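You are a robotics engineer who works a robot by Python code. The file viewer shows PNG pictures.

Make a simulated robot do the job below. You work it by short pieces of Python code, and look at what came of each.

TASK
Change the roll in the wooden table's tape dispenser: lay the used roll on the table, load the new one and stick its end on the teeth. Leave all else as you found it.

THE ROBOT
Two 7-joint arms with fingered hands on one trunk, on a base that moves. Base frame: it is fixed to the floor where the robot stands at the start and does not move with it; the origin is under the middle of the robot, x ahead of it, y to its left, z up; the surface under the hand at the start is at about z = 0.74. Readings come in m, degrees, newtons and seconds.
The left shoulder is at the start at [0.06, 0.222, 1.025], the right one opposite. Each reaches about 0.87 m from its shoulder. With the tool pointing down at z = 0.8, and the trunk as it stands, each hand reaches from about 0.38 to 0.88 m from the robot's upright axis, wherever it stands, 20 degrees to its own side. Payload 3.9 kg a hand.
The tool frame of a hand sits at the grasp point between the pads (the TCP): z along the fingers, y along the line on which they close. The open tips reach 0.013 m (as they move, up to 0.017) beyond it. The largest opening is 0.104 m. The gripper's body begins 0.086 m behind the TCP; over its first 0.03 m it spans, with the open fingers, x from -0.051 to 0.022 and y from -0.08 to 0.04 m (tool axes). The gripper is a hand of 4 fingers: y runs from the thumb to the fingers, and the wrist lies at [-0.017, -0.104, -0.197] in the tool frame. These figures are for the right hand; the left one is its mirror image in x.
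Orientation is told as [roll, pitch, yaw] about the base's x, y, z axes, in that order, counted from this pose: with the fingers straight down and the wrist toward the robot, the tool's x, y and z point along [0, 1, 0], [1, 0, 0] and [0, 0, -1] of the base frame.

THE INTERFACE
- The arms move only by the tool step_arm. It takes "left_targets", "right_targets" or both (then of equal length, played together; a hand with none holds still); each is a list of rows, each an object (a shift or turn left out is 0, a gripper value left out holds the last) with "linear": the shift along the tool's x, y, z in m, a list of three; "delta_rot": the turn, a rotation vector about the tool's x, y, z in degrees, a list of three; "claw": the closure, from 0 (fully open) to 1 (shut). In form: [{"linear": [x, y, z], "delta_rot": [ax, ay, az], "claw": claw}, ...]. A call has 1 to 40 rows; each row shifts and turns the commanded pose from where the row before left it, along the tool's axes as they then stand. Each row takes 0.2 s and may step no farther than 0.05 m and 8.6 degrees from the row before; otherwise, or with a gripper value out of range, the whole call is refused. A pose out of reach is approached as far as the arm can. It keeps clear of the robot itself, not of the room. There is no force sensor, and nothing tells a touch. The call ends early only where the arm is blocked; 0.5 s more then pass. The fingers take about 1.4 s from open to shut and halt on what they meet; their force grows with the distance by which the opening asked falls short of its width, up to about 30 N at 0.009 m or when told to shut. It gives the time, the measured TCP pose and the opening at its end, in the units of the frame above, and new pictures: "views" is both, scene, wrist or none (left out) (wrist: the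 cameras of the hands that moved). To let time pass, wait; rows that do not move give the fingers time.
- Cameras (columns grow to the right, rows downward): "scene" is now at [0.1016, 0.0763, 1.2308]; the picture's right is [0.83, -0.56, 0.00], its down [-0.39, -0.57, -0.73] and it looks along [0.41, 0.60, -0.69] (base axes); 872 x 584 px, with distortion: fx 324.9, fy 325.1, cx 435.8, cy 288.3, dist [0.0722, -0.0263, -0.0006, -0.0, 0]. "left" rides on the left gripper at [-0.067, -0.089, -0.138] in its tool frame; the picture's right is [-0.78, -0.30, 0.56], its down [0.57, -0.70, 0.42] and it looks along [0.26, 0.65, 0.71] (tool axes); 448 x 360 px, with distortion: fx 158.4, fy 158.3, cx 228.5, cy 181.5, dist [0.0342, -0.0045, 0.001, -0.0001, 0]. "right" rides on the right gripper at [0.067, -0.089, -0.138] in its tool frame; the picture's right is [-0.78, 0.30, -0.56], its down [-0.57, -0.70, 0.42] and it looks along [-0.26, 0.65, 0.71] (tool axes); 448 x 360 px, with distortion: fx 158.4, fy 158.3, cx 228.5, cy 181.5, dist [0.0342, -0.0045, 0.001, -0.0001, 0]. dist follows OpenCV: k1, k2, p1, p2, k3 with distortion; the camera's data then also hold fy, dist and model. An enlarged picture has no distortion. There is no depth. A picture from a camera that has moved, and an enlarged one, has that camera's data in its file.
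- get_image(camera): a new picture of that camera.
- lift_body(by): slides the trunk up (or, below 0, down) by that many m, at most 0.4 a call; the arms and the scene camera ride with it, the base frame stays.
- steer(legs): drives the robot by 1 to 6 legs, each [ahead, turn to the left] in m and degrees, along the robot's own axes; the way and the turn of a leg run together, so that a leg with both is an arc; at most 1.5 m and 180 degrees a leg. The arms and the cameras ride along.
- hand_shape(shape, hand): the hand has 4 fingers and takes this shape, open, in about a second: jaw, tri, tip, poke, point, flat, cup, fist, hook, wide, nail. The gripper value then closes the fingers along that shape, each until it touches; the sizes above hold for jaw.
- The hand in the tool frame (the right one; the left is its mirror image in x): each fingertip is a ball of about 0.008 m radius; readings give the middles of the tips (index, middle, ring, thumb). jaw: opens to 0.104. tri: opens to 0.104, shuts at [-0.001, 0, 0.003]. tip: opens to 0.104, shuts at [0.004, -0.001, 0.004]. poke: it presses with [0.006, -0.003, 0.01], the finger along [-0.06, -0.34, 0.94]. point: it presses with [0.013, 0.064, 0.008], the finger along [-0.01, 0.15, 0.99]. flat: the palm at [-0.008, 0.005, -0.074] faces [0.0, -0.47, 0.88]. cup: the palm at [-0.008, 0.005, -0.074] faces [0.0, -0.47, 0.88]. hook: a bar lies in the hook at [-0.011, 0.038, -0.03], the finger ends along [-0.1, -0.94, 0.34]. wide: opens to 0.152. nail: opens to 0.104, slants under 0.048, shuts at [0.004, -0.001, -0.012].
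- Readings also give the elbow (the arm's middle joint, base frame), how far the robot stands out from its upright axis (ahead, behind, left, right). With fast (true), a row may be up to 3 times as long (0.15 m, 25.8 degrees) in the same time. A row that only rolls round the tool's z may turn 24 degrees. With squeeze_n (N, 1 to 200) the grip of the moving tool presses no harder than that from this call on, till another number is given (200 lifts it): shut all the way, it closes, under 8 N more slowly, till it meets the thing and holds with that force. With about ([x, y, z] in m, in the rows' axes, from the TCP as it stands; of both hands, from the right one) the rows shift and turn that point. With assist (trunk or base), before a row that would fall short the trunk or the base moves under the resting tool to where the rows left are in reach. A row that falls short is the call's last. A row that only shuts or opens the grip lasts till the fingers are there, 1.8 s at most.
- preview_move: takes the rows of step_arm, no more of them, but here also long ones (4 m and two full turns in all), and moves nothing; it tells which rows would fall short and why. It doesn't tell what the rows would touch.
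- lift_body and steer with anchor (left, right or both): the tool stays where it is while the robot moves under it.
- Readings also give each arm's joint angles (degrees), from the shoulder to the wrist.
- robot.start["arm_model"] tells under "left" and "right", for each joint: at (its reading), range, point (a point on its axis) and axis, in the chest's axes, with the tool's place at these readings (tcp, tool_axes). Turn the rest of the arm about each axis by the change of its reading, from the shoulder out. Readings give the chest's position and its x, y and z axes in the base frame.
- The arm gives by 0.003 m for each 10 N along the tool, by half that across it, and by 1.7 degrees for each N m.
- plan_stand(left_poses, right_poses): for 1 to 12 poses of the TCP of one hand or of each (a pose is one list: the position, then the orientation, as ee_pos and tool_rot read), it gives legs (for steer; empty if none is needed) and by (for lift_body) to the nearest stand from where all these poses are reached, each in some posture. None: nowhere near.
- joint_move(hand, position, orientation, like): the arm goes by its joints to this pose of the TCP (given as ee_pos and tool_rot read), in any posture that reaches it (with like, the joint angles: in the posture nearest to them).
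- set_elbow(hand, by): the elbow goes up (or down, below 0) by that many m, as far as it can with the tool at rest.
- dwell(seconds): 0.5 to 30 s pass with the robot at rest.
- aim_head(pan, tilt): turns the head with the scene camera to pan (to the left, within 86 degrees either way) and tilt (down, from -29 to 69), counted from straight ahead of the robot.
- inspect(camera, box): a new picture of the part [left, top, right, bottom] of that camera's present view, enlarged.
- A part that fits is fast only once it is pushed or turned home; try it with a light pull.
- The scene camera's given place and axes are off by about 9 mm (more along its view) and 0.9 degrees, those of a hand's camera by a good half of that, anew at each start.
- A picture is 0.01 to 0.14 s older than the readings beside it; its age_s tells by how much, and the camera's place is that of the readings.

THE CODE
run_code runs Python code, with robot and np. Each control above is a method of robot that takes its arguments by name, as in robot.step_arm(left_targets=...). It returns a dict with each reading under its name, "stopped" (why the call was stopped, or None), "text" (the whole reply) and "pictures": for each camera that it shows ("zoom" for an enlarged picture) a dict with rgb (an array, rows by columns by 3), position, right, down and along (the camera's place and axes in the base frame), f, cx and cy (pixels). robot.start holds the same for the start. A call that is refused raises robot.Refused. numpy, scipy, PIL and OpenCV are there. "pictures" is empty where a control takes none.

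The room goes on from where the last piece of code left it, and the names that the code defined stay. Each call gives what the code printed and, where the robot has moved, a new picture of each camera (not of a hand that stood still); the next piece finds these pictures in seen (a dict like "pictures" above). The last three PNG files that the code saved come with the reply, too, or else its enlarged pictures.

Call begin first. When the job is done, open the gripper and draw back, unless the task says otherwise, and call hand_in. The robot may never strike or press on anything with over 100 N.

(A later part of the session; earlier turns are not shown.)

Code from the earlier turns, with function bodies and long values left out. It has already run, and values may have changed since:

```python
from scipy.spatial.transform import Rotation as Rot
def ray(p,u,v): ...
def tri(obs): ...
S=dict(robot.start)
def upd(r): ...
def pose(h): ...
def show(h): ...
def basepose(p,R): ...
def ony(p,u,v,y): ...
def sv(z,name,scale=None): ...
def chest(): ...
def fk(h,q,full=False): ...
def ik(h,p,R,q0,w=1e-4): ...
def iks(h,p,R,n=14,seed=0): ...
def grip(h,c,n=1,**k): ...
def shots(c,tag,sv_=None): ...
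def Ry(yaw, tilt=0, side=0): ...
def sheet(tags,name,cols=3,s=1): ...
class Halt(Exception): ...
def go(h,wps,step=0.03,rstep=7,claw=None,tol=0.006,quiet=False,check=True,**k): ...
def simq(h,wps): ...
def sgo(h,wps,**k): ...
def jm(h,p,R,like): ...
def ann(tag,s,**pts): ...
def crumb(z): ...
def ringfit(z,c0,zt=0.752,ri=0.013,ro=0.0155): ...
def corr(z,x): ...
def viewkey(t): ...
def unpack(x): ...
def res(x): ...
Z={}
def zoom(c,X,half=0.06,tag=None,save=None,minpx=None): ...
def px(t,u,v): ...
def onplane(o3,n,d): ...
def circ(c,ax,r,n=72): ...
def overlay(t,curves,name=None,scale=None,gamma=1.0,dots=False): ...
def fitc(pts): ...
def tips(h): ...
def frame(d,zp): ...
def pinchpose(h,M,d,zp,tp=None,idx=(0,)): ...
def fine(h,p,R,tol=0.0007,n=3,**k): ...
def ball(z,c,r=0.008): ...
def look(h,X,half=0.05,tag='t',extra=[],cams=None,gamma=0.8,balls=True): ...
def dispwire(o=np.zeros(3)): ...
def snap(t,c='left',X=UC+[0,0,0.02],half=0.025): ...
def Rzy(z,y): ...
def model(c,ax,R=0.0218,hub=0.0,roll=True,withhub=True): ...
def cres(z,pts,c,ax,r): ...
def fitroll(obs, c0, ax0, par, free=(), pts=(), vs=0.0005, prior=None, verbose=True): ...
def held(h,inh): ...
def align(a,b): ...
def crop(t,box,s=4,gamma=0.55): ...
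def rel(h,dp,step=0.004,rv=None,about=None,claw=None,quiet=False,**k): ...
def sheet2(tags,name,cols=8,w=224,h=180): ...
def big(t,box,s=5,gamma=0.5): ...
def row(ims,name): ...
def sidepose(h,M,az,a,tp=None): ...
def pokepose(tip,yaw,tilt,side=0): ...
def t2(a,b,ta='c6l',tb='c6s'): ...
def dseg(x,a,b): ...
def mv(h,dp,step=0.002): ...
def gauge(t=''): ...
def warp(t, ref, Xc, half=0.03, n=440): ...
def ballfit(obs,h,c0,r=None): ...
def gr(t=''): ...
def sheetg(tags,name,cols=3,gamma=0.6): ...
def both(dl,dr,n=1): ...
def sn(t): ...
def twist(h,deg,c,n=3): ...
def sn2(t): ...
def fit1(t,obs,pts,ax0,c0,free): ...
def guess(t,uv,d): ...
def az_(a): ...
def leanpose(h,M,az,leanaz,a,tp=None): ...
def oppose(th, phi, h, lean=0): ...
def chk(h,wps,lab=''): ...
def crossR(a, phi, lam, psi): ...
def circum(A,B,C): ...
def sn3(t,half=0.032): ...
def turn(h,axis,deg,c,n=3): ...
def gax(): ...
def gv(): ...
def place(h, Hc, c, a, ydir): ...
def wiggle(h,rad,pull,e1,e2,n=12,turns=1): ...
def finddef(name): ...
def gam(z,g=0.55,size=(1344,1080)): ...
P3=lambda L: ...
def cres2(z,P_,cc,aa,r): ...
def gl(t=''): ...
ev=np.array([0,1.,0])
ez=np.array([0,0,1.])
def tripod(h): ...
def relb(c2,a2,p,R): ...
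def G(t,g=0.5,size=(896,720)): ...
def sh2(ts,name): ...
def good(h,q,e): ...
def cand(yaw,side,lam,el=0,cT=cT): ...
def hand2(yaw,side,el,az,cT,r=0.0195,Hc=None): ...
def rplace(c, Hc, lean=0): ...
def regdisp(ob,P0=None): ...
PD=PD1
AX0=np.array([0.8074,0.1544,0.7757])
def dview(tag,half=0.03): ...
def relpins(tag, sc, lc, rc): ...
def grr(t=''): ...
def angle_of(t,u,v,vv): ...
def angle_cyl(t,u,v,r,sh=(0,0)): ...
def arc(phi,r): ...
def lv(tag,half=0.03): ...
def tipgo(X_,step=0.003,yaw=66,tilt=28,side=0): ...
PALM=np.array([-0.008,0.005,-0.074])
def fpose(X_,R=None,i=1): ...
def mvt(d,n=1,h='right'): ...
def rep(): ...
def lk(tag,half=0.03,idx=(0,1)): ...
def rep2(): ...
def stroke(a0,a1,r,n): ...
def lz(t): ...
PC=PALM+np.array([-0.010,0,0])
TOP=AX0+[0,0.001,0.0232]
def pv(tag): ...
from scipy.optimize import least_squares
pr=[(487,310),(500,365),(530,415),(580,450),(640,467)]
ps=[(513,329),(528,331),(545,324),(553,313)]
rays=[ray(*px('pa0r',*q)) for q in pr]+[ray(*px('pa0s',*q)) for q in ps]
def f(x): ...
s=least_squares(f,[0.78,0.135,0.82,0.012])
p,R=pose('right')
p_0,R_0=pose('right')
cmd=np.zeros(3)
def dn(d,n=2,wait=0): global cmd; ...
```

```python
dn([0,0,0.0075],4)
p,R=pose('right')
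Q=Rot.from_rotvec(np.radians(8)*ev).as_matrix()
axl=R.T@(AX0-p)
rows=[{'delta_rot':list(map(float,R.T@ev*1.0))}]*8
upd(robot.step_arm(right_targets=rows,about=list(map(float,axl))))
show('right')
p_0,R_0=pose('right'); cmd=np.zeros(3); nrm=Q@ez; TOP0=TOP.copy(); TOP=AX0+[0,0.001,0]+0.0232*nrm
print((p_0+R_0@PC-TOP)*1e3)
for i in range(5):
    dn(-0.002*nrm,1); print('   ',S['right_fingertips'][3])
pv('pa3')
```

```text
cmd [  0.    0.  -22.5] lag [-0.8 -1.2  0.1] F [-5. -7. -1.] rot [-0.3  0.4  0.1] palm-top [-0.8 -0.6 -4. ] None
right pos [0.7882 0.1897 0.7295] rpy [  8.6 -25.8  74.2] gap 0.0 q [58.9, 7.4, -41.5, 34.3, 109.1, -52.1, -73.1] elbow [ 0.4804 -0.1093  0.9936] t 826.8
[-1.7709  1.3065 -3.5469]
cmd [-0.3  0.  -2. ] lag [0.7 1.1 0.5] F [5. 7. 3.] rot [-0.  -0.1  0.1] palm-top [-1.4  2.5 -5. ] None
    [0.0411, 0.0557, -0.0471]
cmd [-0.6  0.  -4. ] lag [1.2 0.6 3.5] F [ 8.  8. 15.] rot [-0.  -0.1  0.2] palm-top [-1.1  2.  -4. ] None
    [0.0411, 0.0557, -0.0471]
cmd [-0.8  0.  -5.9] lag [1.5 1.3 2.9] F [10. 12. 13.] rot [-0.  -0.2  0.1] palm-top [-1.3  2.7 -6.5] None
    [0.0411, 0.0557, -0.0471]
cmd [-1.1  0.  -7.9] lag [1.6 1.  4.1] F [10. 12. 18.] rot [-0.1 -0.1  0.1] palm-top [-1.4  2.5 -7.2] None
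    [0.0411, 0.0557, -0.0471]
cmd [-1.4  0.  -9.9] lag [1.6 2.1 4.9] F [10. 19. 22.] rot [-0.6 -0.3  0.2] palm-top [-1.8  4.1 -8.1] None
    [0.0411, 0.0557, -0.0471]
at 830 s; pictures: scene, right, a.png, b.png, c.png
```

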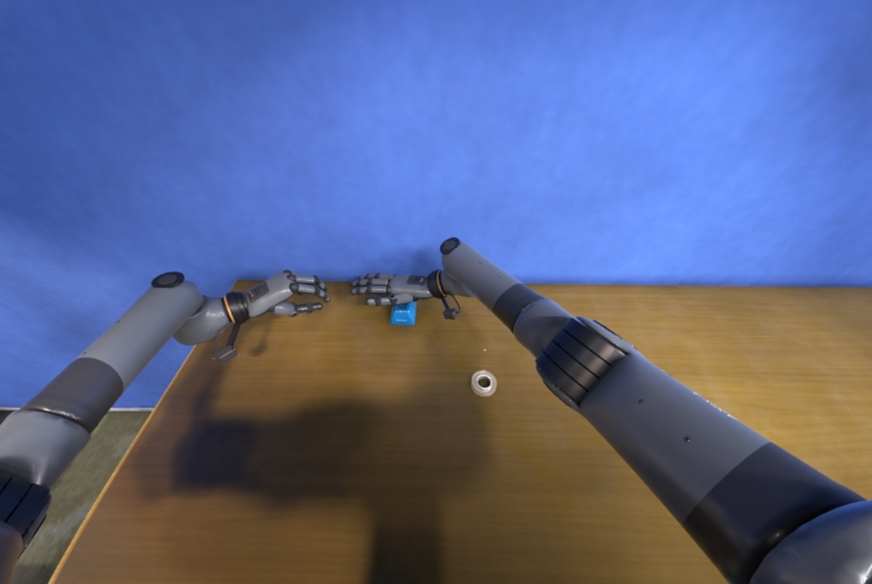

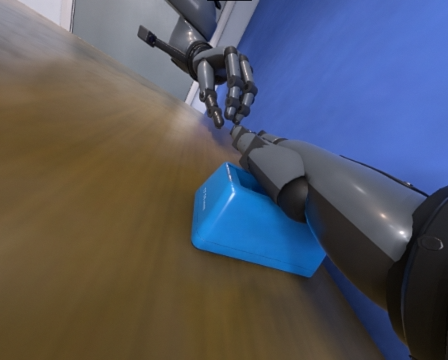

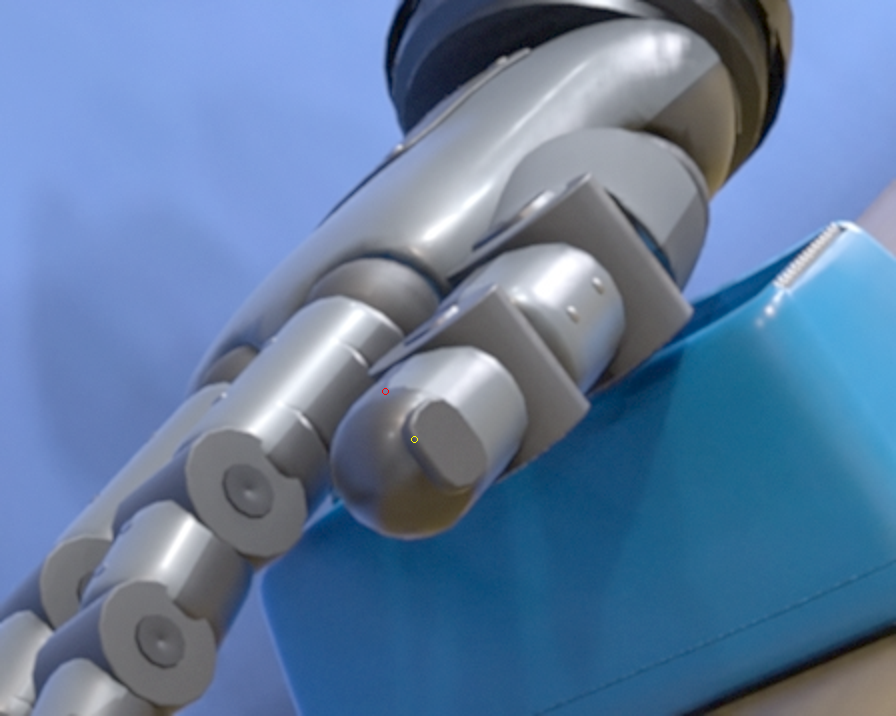

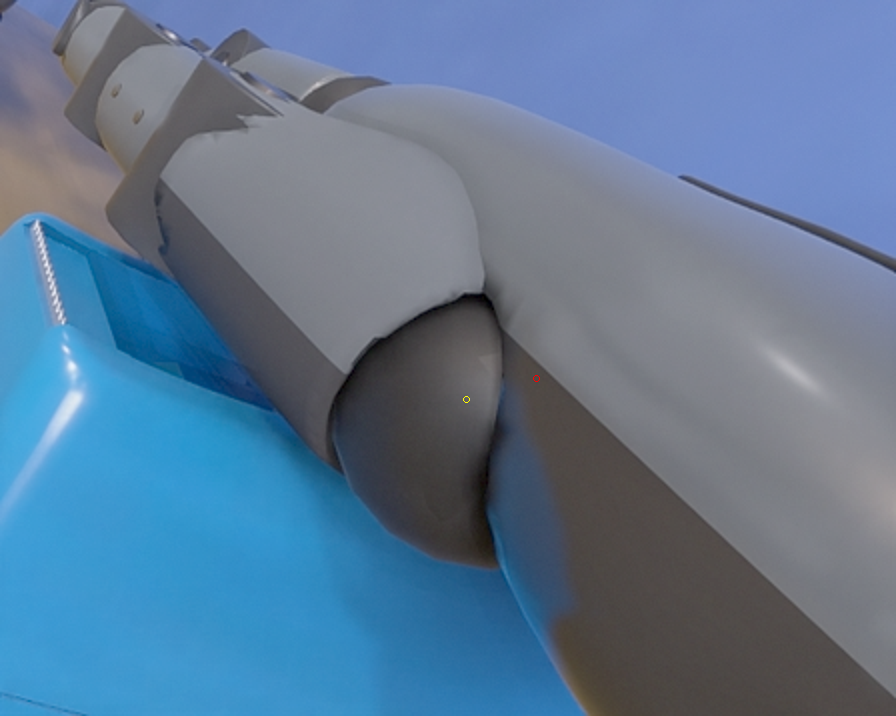

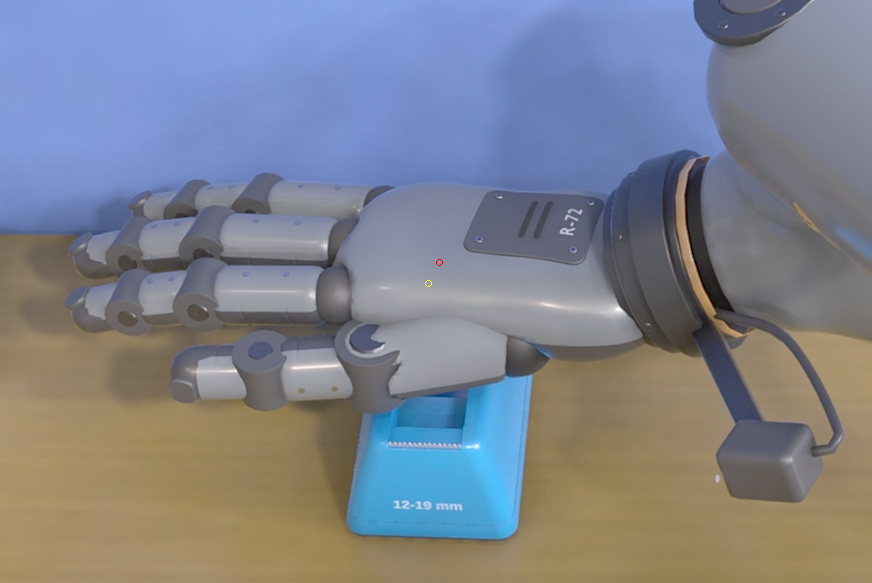

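```python
for i in range(4):
    dn(-0.002*nrm,1); print('   ',S['right_fingertips'])
    zoom('scene',TOP+[-0.012,0,-0.003],0.05,'pb%d'%i)
pv('pa4')
```

```text
cmd [ -1.7   0.  -11.9] lag [1.5 2.1 6.5] F [10. 21. 29.] rot [-0.6 -0.2  0.4] palm-top [-1.9  4.2 -8.5] None
    [[0.017, 0.0957, -0.0247], [-0.0105, 0.105, -0.0186], [-0.0388, 0.0967, -0.0223], [0.0411, 0.0557, -0.0471]]
cmd [ -1.9   0.  -13.9] lag [1.2 1.  5.9] F [ 8. 14. 25.] rot [-0.9 -0.2  0.5] palm-top [ -2.5   3.5 -11. ] None
    [[0.017, 0.0957, -0.0247], [-0.0105, 0.105, -0.0186], [-0.0388, 0.0967, -0.0223], [0.0422, 0.0561, -0.0477]]
cmd [ -2.2   0.  -15.8] lag [3.2 2.4 9.2] F [21. 27. 40.] rot [-0.8 -0.4  0.4] palm-top [-1.1  4.8 -9.5] None
    [[0.017, 0.0957, -0.0247], [-0.0105, 0.105, -0.0186], [-0.0388, 0.0967, -0.0223], [0.0432, 0.0551, -0.047]]
cmd [ -2.5   0.  -17.8] lag [ 3.4  2.5 11.2] F [22. 31. 48.] rot [-0.7 -0.4  0.4] palm-top [-1.2  4.9 -9.6] None
    [[0.017, 0.0957, -0.0247], [-0.0105, 0.105, -0.0186], [-0.0388, 0.0967, -0.0223], [0.0387, 0.0559, -0.0465]]
at 832 s; pictures: scene, a.png, b.png, c.png
```

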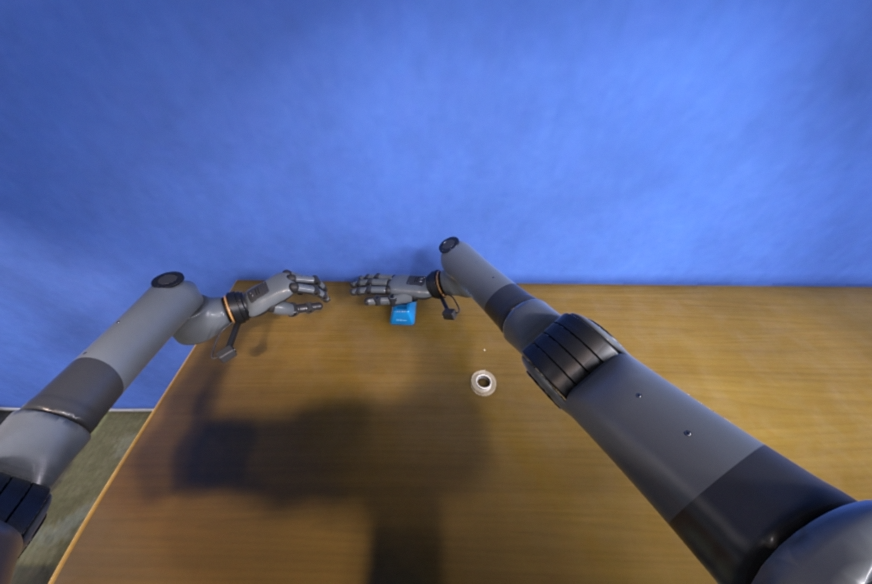

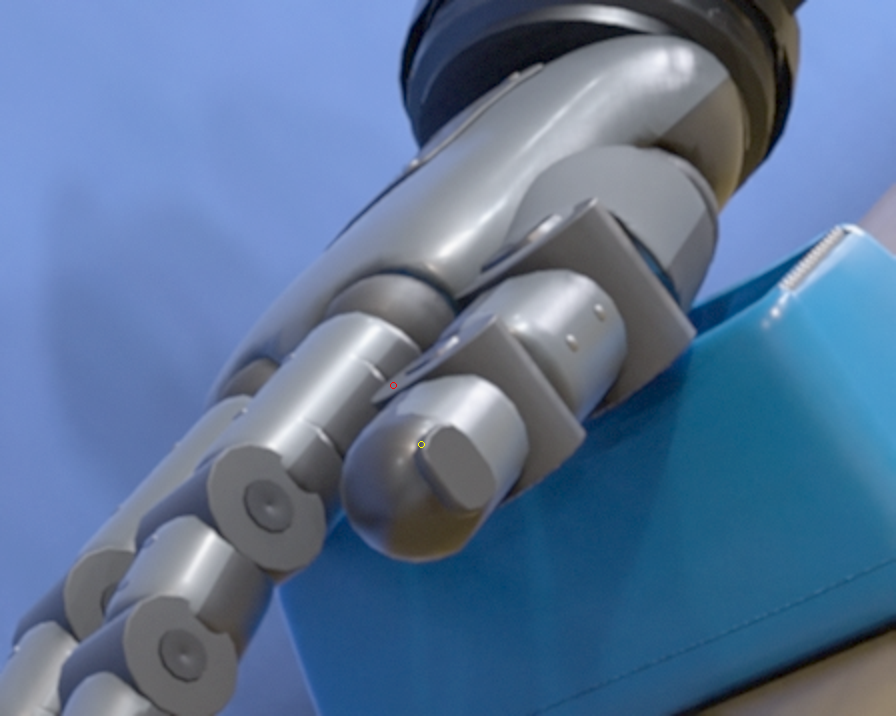

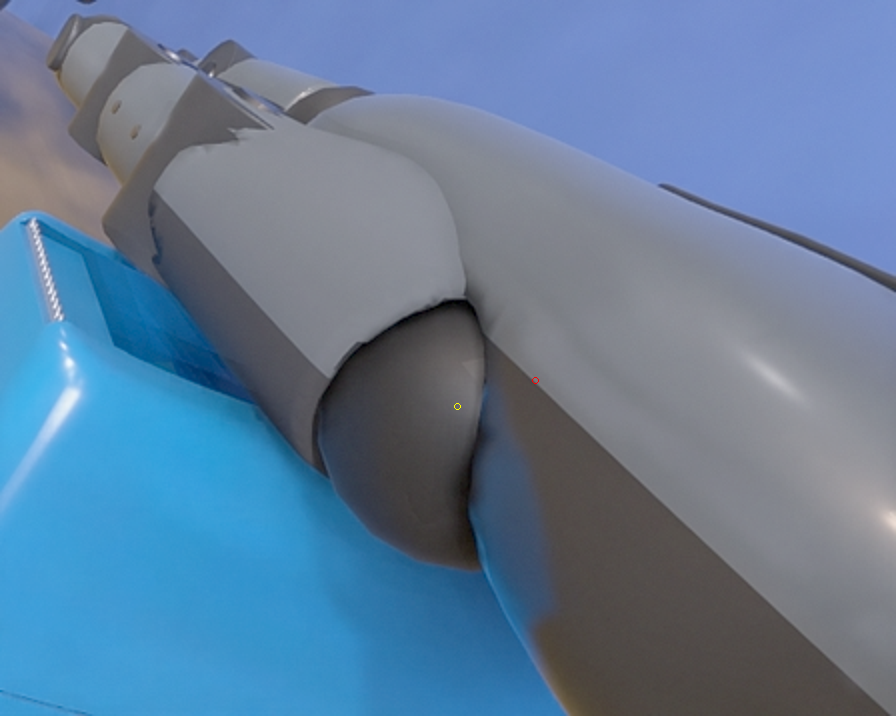

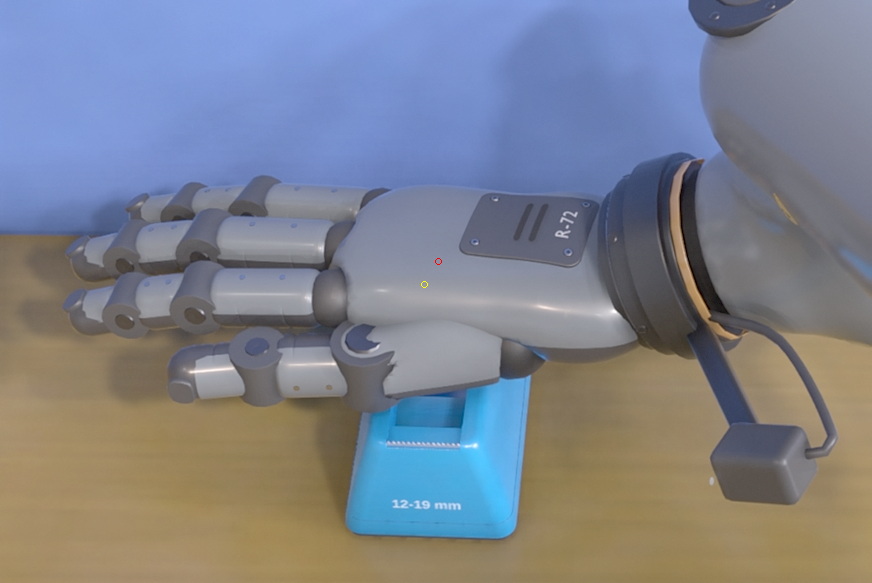

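```python
show('right')
for i in range(5): dn(0.004*nrm,2)
dn(0.01*nrm,3)
p,R=pose('right')
go('right',[(p+[-0.005,-0.005,0.04],Ry(78,28)),(np.array([0.785,0.14,0.86]),Ry(78,22))],step=0.02)
z=zoom('right',AX0+[0.005,0,0.0],0.028,'sq7r',minpx=14); zoom('scene',AX0+[0,0,0.005],0.022,'sq7s',minpx=12)
overlay('sq7r',[],'a.png',gamma=0.5); overlay('sq7s',[],'b.png',gamma=0.45)
```

```text
right pos [0.7891 0.1923 0.7229] rpy [  7.9 -25.2  74.9] gap 0.0 q [61.9, 0.6, -27.7, 22.4, 98.2, -56.3, -79.1] elbow [ 0.4853 -0.0749  1.0049] t 832.0
cmd [ -1.9   0.  -13.9] lag [3.4 2.7 7.5] F [22. 26. 33.] rot [-0.7 -0.6  0.3] palm-top [-0.8  4.8 -9.4] None
cmd [-1.4  0.  -9.9] lag [1.4 1.7 4.2] F [ 9. 16. 19.] rot [-0.6 -0.1  0.4] palm-top [-1.7  3.8 -8.9] None
cmd [-0.8  0.  -5.9] lag [1.2 1.4 1. ] F [ 8. 10.  6.] rot [-0.4  0.   0.2] palm-top [-1.3  3.3 -8.2] None
cmd [-0.3  0.  -2. ] lag [-0.3 -0.5 -0.2] F [-2. -3. -2.] rot [-0.2  0.1  0. ] palm-top [-2.2  1.  -5.7] None
cmd [0.3 0.  2. ] lag [-1.5  1.2  0. ] F [-10.   7.   2.] rot [ 0.1  0.1 -0. ] palm-top [-2.8  2.3 -1.7] None
cmd [ 1.7  0.  11.9] lag [-0.   1.3  0.8] F [-0.  9.  5.] rot [ 0.1  0.1 -0. ] palm-top [0.  2.5 9. ] None
right pos [0.7844 0.1403 0.8596] rpy [ -0.1 -21.7  78.1] gap 0.0 q [49.9, 25.3, -36.9, 78.7, 86.1, -56.3, -42.3] elbow [ 0.4618 -0.2126  0.9748] t 839.3
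at 839 s; pictures: scene, right, a.png, b.png
```

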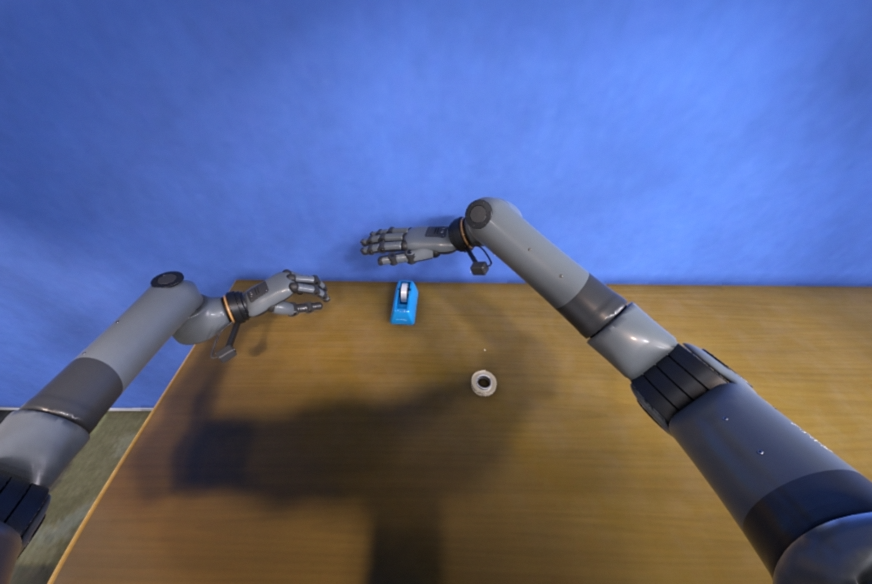

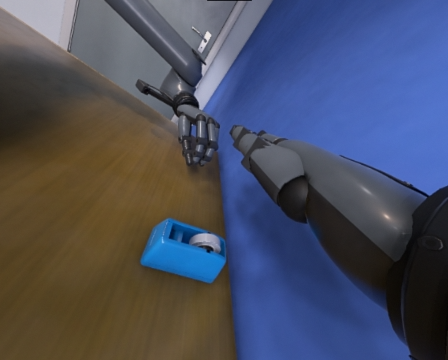

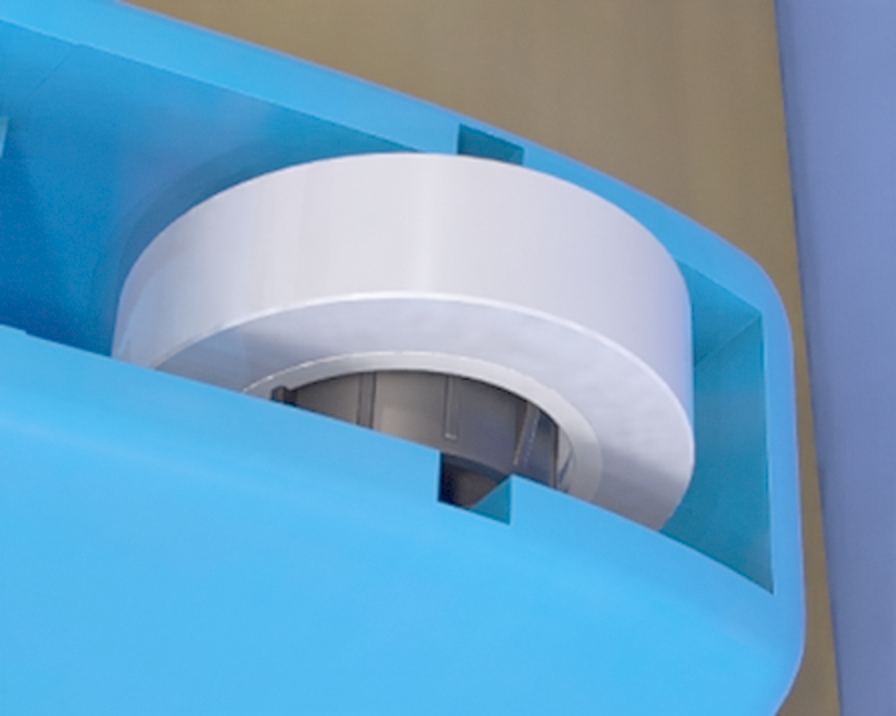

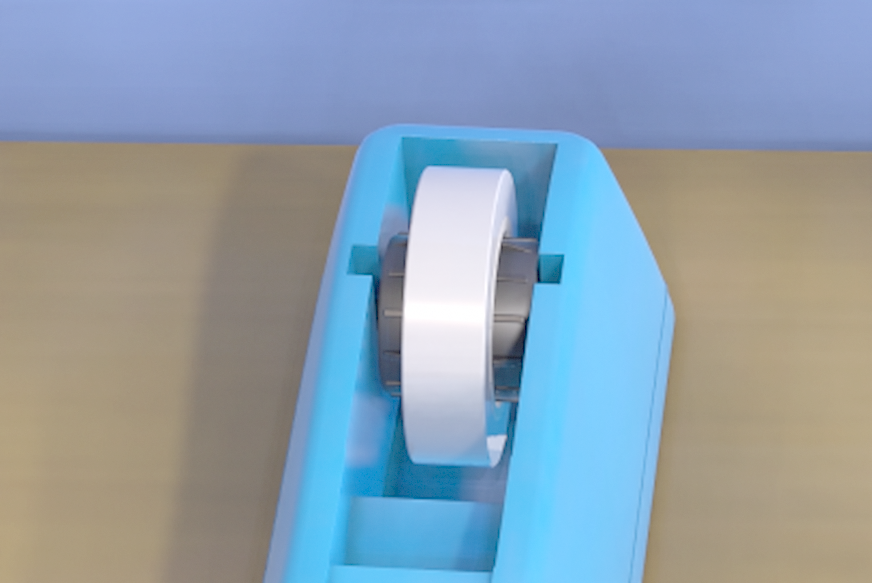

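```python
p,R=Z['pa0s']['R']
for nm,a,b in (('idxPIPdisc',(205,260),(147,313)),('idxMCP',(337,243),(297,148)),('idxDIPdisc',(122,262),(43,451))):
    X_=tri([px('pa0s',*a),px('pa0l',*b)]); X_=X_[0] if isinstance(X_,tuple) else X_
    print(nm,X_,'rel palm',(X_-(p+R@PALM))*1e3,'tool',R.T@(X_-p))
```

```text
idxPIPdisc [0.781  0.2253 0.8258] rel palm [-16.1294  67.6144   8.6249] tool [ 0.0219  0.0645 -0.0523]
idxMCP [0.779  0.1827 0.8339] rel palm [-18.1316  24.969   16.7476] tool [ 0.0149  0.0311 -0.0792]
idxDIPdisc [0.7844 0.2522 0.82  ] rel palm [-12.7286  94.5076   2.8613] tool [ 0.0242  0.0857 -0.0346]
at 839 s; pictures: none, as the robot has not moved
```

```python
ob=[('sq7s','A',(402,137)),('sq7s','B',(558,144)),('sq7s','SLb',(353,245)),('sq7s','SLf',(347,273)),('sq7s','SRb',(563,255)),('sq7s','SRf',(561,283)),
('sq7r','SLf',(459,124)),('sq7r','SLb',(524,149)),('sq7r','A',(763,312)),('sq7r','B',(773,594)),('sq7r','SRf',(440,502)),('sq7r','SRb',(511,524))]
P7,x7=regdisp(ob)
ob6=[('sq6s','A',(383,147)),('sq6s','B',(539,152)),('sq6s','SLb',(337,255)),('sq6s','SLf',(333,283)),('sq6s','SRb',(549,262)),('sq6s','SRf',(547,290)),
('sq6r','SLf',(476,108)),('sq6r','A',(772,283)),('sq6r','B',(788,554)),('sq6r','SRf',(464,475)),('sq6r','SRb',(533,496))]
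P6,x6=regdisp(ob6)
zoom('scene',np.array([0.785,0.154,0.765]),0.05,'dsp'); overlay('dsp',dispwire(),'a.png',gamma=0.7)
for y in (243,276,316,360): print(y,angle_cyl('sq7s',510,y,0.0118))
```

```text
disp shift [ 1.64 -1.27 -1.83 -1.84] rms 3.52
disp shift [ 2.07  0.71 -1.09 -0.49] rms 1.27
243 (45.6, -8.8)
276 (-8.3, -9.6)
316 (-39.1, -9.8)
360 (-71.6, -9.8)
at 839 s; pictures: a.png
```

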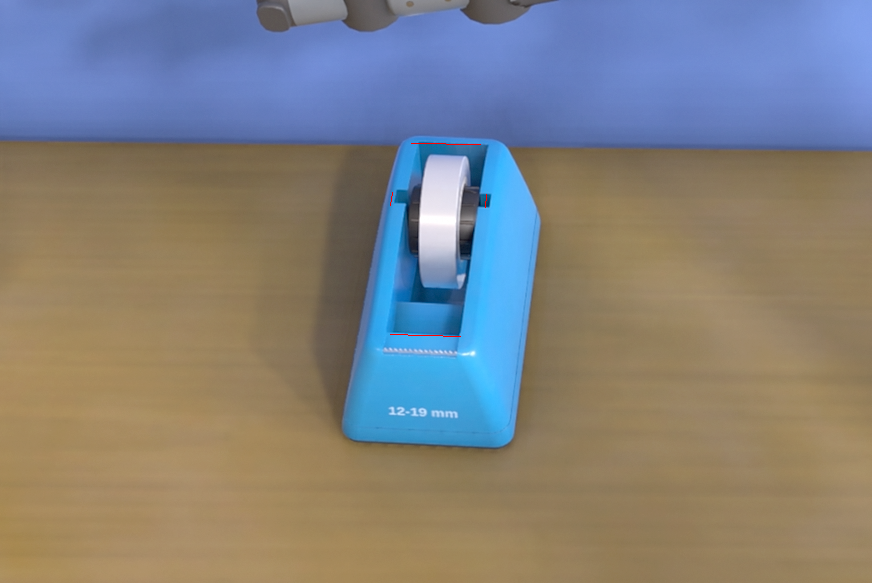

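```python
cen=np.array([0.8,0.1566,0]); Qd=Rot.from_euler('z',-1.4,degrees=True)
trd=lambda q: Qd.apply(q-cen)+cen+np.array([0,-0.0018,0])
PD={k:(trd(q) if k not in('crumb','ring') else q) for k,q in PD.items()}; AX0=trd(AX0); print(AX0)
print(S.get('right_chest'),[k for k in S.keys()])
X0=arc(15,0.035)+[0,-0.004,0]
p,R=fpose(X0+[-0.005,0,0.05],i=0); go('right',[(p,R)],step=0.02)
go('left',[(np.array([0.775,0.29,0.80]),Ry(-62,32))],step=0.02)
p,R=fpose(X0,i=0); fine('right',p,R,step=0.01)
print((tips('right')-AX0)*1e3)
lk('fu0')
```

```text
and cy of its own', '7.06 times; it has an f, cx and cy of its own', '7.03 times; it has an f, cx and cy of its own', '5.19 times; it has an f, cx and cy of its own', '7.09 times; it has an f, cx and cy of its own', '5.91 times; it has an f, cx and cy of its own', '5.00 times; it has an f, cx and cy of its own', '6.87 times; it has an f, cx and cy of its own', '5.17 times; it has an f, cx and cy of its own', '5.56 times; it has an f, cx and cy of its own', '6.98 times; it has an f, cx and cy of its own', 'stopped in row 3 (right hand)', '5.81 times; it has an f, cx and cy of its own', '6.94 times; it has an f, cx and cy of its own', '6.55 times; it has an f, cx and cy of its own', '7.04 times; it has an f, cx and cy of its own', '6.66 times; it has an f, cx and cy of its own', '5.05 times; it has an f, cx and cy of its own', '7.05 times; it has an f, cx and cy of its own', '7.00 times; it has an f, cx and cy of its own', 'left hand out of reach, approached as far as the arm can', '6.96 times; it has an f, cx and cy of its own', '4.80 times; it has an f, cx and cy of its own', '7.19 times; it has an f, cx and cy of its own', '7.08 times; it has an f, cx and cy of its own', '5.29 times; it has an f, cx and cy of its own', '5.61 times;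 it has an f, cx and cy of its own', '7.21 times; it has an f, cx and cy of its own', '7.10 times; it has an f, cx and cy of its own', '4.86 times; it has an f, cx and cy of its own', '7.22 times; it has an f, cx and cy of its own', '7.11 times; it has an f, cx and cy of its own', '6.99 times; it has an f, cx and cy of its own', '4.35 times; it has an f, cx and cy of its own', '4.37 times; it has an f, cx and cy of its own', '5.79 times; it has an f, cx and cy of its own', '5.16 times; it has an f, cx and cy of its own', '5.28 times; it has an f, cx and cy of its own', '5.11 times; it has an f, cx and cy of its own', '5.54 times; it has an f, cx and cy of its own', '5.73 times; it has an f, cx and cy of its own', '6.41 times; it has an f, cx and cy of its own', '5.99 times; it has an f, cx and cy of its own', '4.99 times; it has an f, cx and cy of its own', '4.57 times; it has an f, cx and cy of its own', '4.69 times; it has an f, cx and cy of its own', '4.59 times; it has an f, cx and cy of its own', '5.22 times; it has an f, cx and cy of its own', '5.93 times; it has an f, cx and cy of its own', '3.87 times; it has an f, cx and cy of its own', '4.44 times; it has an f, cx and cy of its own', '5.01 times; it has an f, cx and cy of its own', '5.20 times; it has an f, cx and cy of its own', '6.65 times; it has an f, cx and cy of its own', '6.78 times; it has an f, cx and cy of its own', '5.98 times; it has an f, cx and cy of its own', '6.44 times; it has an f, cx and cy of its own', '5.82 times; it has an f, cx and cy of its own', '6.33 times; it has an f, cx and cy of its own', '6.81 times; it has an f, cx and cy of its own', '6.70 times; it has an f, cx and cy of its own', '6.02 times; it has an f, cx and cy of its own', '6.45 times; it has an f, cx and cy of its own',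 '6.57 times; it has an f, cx and cy of its own', '4.45 times; it has an f, cx and cy of its own', '6.80 times; it has an f, cx and cy of its own', '5.72 times; it has an f, cx and cy of its own', '5.10 times; it has an f, cx and cy of its own', '6.32 times; it has an f, cx and cy of its own', '6.22 times; it has an f, cx and cy of its own', '3.69 times; it has an f, cx and cy of its own', '4.75 times; it has an f, cx and cy of its own', '5.69 times; it has an f, cx and cy of its own', '6.92 times; it has an f, cx and cy of its own', '6.42 times; it has an f, cx and cy of its own', '13.48 times; it has an f, cx and cy of its own', '6.95 times; it has an f, cx and cy of its own', '5.35 times; it has an f, cx and cy of its own', '6.53 times; it has an f, cx and cy of its own', '6.89 times; it has an f, cx and cy of its own', '3.49 times; it has an f, cx and cy of its own', '4.79 times; it has an f, cx and cy of its own', '6.50 times; it has an f, cx and cy of its own', '6.51 times; it has an f, cx and cy of its own', '6.43 times; it has an f, cx and cy of its own', '6.07 times; it has an f, cx and cy of its own', '6.68 times; it has an f, cx and cy of its own', '6.23 times; it has an f, cx and cy of its own', '6.12 times; it has an f, cx and cy of its own', '6.71 times; it has an f, cx and cy of its own', '6.15 times; it has an f, cx and cy of its own', '4.88 times; it has an f, cx and cy of its own', '4.83 times; it has an f, cx and cy of its own', '5.30 times; it has an f, cx and cy of its own', '6.67 times; it has an f, cx and cy of its own', '6.00 times; it has an f, cx and cy of its own', '4.63 times; it has an f, cx and cy of its own', '4.78 times; it has an f, cx and cy of its own', '5.47 times; it has an f, cx and cy of its own', '6.79 times; it has an f, cx and cy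 of its own', '4.33 times; it has an f, cx and cy of its own', '4.73 times; it has an f, cx and cy of its own', '5.46 times; it has an f, cx and cy of its own', '6.11 times; it has an f, cx and cy of its own', '6.56 times; it has an f, cx and cy of its own', '3.54 times; it has an f, cx and cy of its own', '6.01 times; it has an f, cx and cy of its own', '6.31 times; it has an f, cx and cy of its own', '4.38 times; it has an f, cx and cy of its own', '6.86 times; it has an f, cx and cy of its own', '4.14 times; it has an f, cx and cy of its own', '6.06 times; it has an f, cx and cy of its own', '11.74 times; it has an f, cx and cy of its own', '11.73 times; it has an f, cx and cy of its own', '8.16 times; it has an f, cx and cy of its own', '15.82 times; it has an f, cx and cy of its own', '6.60 times; it has an f, cx and cy of its own', '4.62 times; it has an f, cx and cy of its own', '6.20 times; it has an f, cx and cy of its own', '5.76 times; it has an f, cx and cy of its own', '3.09 times; it has an f, cx and cy of its own', '3.83 times; it has an f, cx and cy of its own', '4.55 times; it has an f, cx and cy of its own', '3.57 times; it has an f, cx and cy of its own', '2.87 times; it has an f, cx and cy of its own', '3.45 times; it has an f, cx and cy of its own', '3.32 times; it has an f, cx and cy of its own', '4.46 times; it has an f, cx and cy of its own', '4.24 times; it has an f, cx and cy of its own', '5.55 times; it has an f, cx and cy of its own', '6.59 times; it has an f, cx and cy of its own', '4.68 times; it has an f, cx and cy of its own', '4.40 times; it has an f, cx and cy of its own', '5.15 times; it has an f, cx and cy of its own', '4.42 times; it has an f, cx and cy of its own', '8.97 times; it has an f, cx and cy of its own', '7.63 times; it has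 an f, cx and cy of its own', '10.56 times; it has an f, cx and cy of its own', '8.06 times; it has an f, cx and cy of its own', '6.72 times; it has an f, cx and cy of its own', '9.02 times; it has an f, cx and cy of its own', '5.84 times; it has an f, cx and cy of its own', '11.18 times; it has an f, cx and cy of its own', '8.48 times; it has an f, cx and cy of its own', '9.83 times; it has an f, cx and cy of its own', '9.01 times; it has an f, cx and cy of its own', '3.17 times; it has an f, cx and cy of its own', '2.98 times; it has an f, cx and cy of its own', '2.95 times; it has an f, cx and cy of its own', '2.90 times; it has an f, cx and cy of its own', '2.86 times; it has an f, cx and cy of its own', '9.33 times; it has an f, cx and cy of its own']
right pos [0.8151 0.0735 0.7922] rpy [  0.5 -28.2  77.9] gap 0.0 q [47.5, 22.3, -28.0, 59.2, 98.3, -60.4, -68.5] elbow [ 0.4575 -0.2001  0.966 ] t 841.4
left pos [0.7767 0.2899 0.8005] rpy [  0.1 -32.  -62.2] gap 0.0097 q [31.5, 55.4, -31.8, 80.8, 125.5, -47.0, -72.3] elbow [0.3622 0.519  0.9951] t 842.6
right pos [0.8181 0.0739 0.7444] rpy [ -0.1 -27.9  78. ] gap 0.0 q [49.5, 17.3, -26.5, 46.5, 98.9, -60.7, -78.8] elbow [ 0.4628 -0.178   0.9653] t 845.5
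[[  9.2575  -3.5788  35.2836]
 [ 38.4646   1.5108  34.2868]
 [ 64.2499 -13.2628  33.7166]
 [-23.9005 -42.9948  36.0655]]
at 846 s; pictures: scene, right, left, a.png, b.png
```

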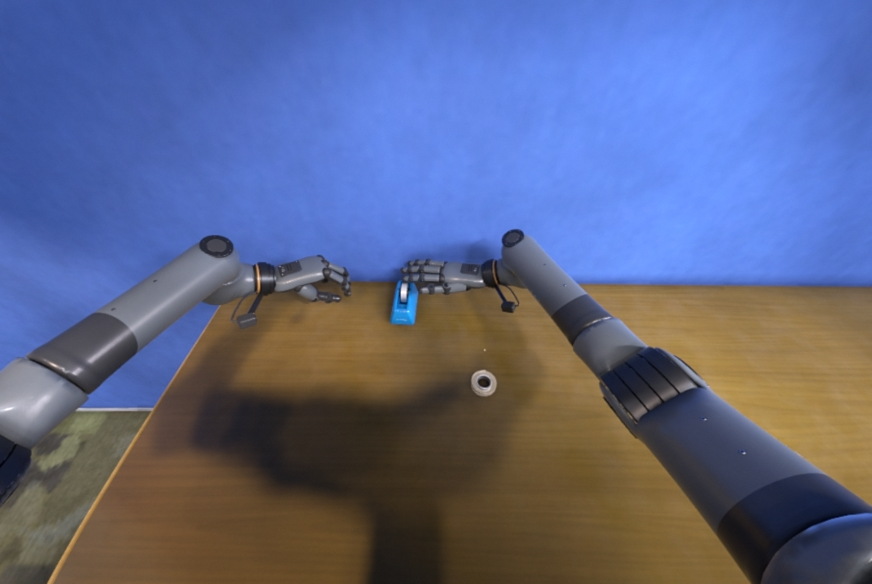

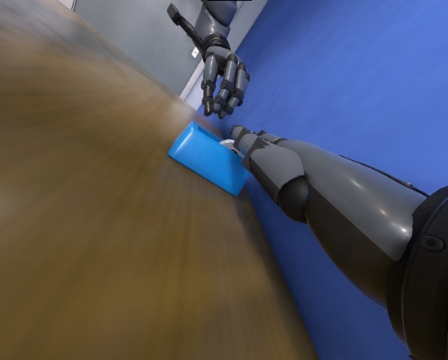

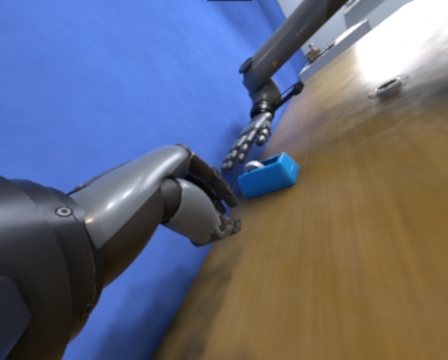

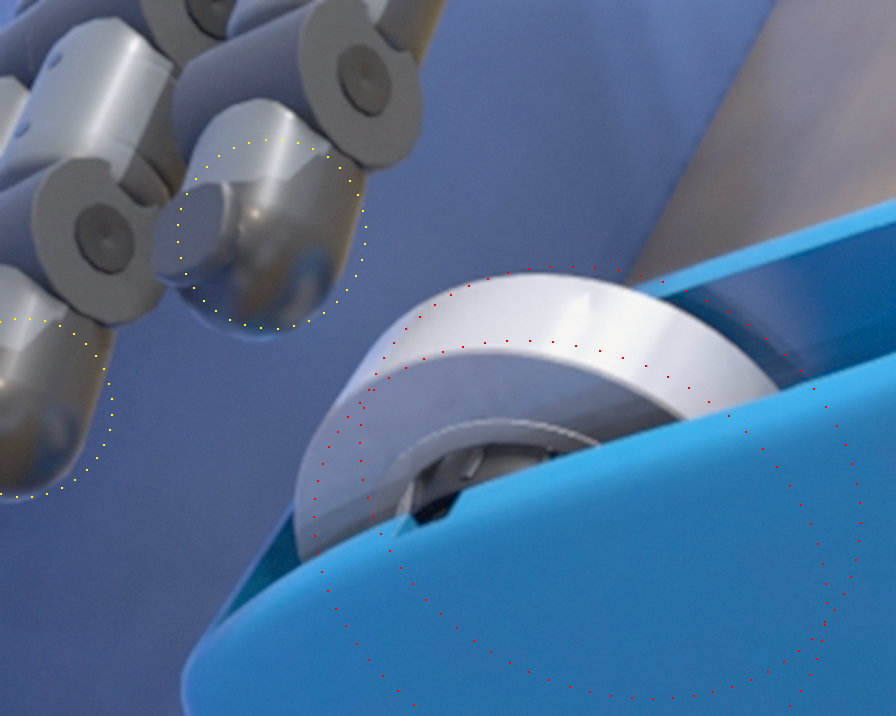

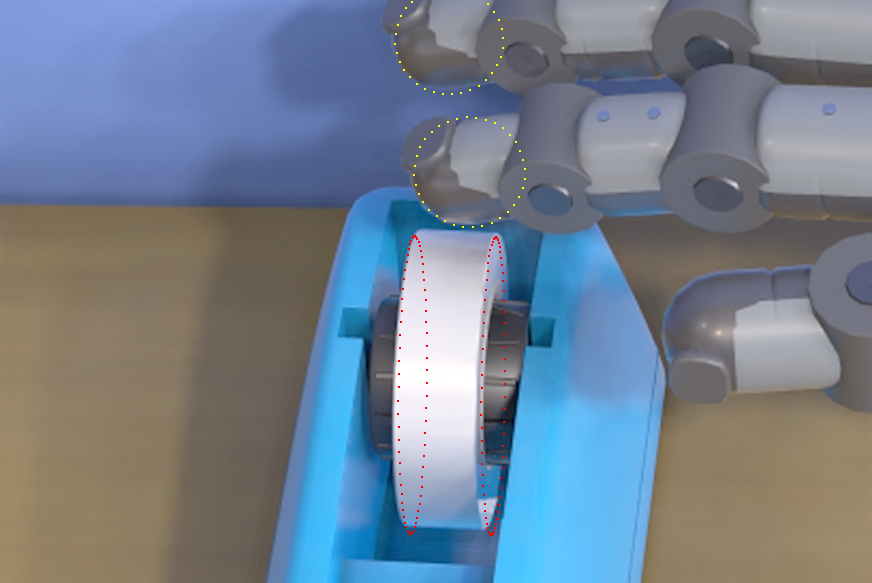

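```python
a_=np.radians(16); mvt([-0.0068*np.sin(a_),0.0,-0.0068*np.cos(a_)],4)
stroke(16,-31.5,0.029,16)
stroke(31.5,-14,0.029,15); lz('h1')
sh2(['g7','h1'],'a.png')
```

```text
[(np.float64(28.1), np.float64(-28.3), np.float64(-3.4)), (np.float64(30.1), np.float64(30.1), np.float64(2.7))]
[(np.float64(47.8), np.float64(-52.1), np.float64(-3.3)), (np.float64(30.7), np.float64(-17.9), np.float64(3.2))]
at 853 s; pictures: scene, right, a.png
```

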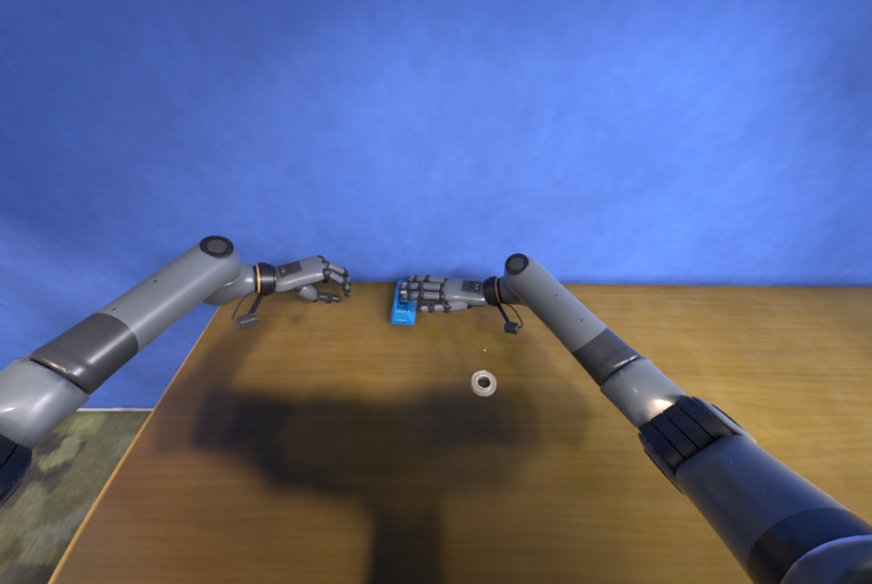

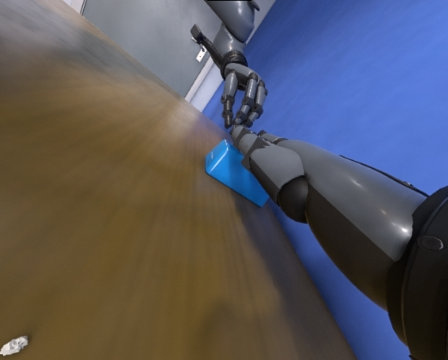

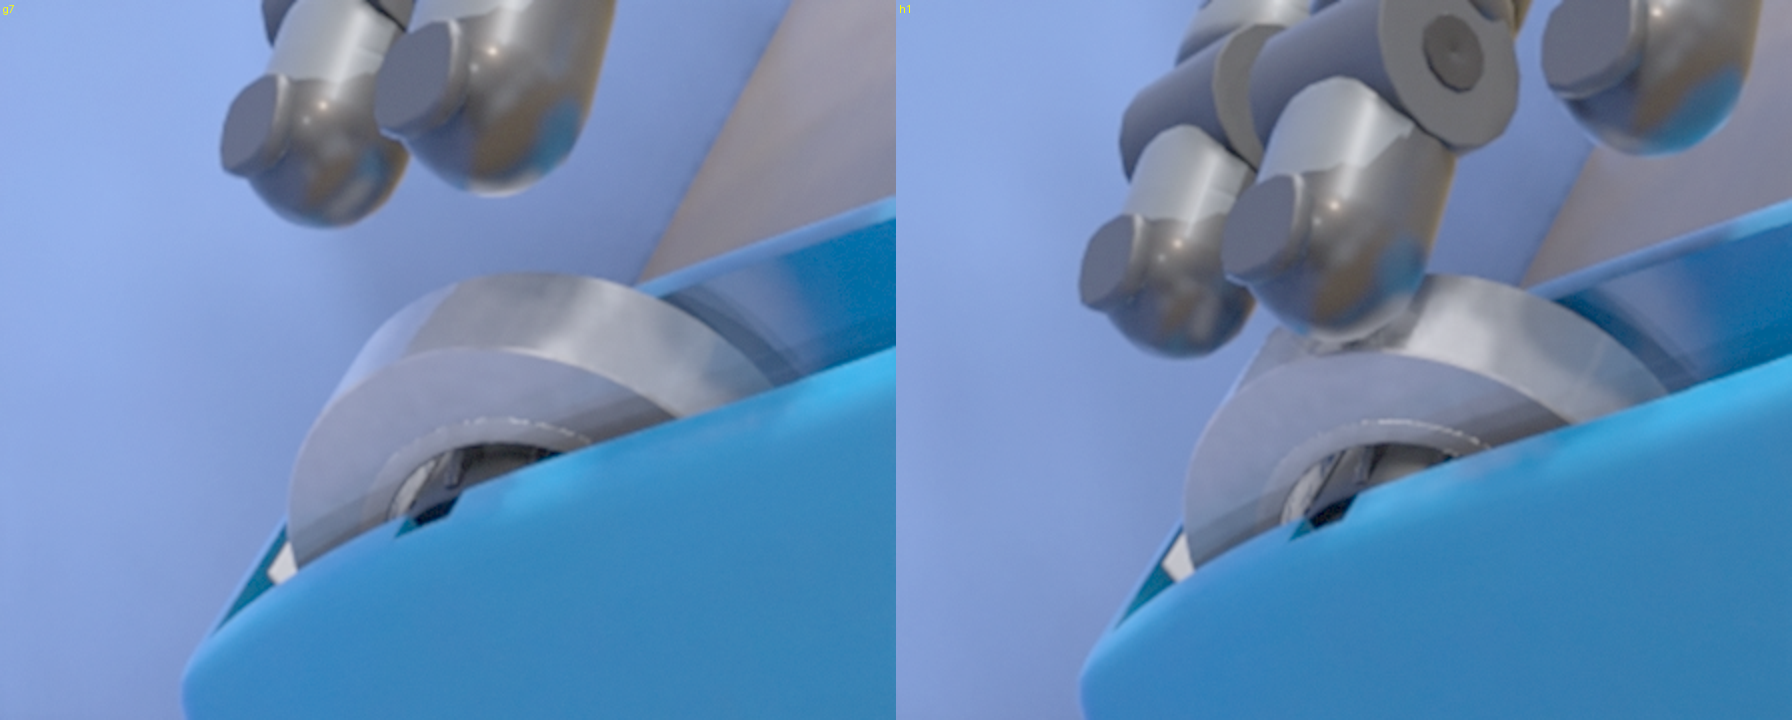

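```python
stroke(-14,-18,0.029,2)
a_=np.radians(-18); mvt([0.003*np.sin(a_),0,0.003*np.cos(a_)],6); mvt([0,0,0.006],3); lz('h2')
# present commanded middle tip: r=32 at -18 deg, +6 up ; go to groove 3 mm above touch
cur=np.array([0.032*np.sin(a_),0,0.032*np.cos(a_)+0.006]); tgt=np.array([0.029*np.sin(np.radians(31.5)),0,0.029*np.cos(np.radians(31.5))+0.003])
mvt([tgt[0]-cur[0],0,0],5); mvt([0,0,tgt[2]-cur[2]],4); rep2(); lz('h3')
sh2(['h2','h3'],'a.png')
```

```text
[(np.float64(48.5), np.float64(-55.1), np.float64(-4.4)), (np.float64(31.3), np.float64(-21.6), np.float64(1.7))]
[(np.float64(31.4), np.float64(-25.7), np.float64(-3.4)), (np.float64(31.9), np.float64(27.2), np.float64(3.4))]
at 859 s; pictures: scene, right, a.png
```

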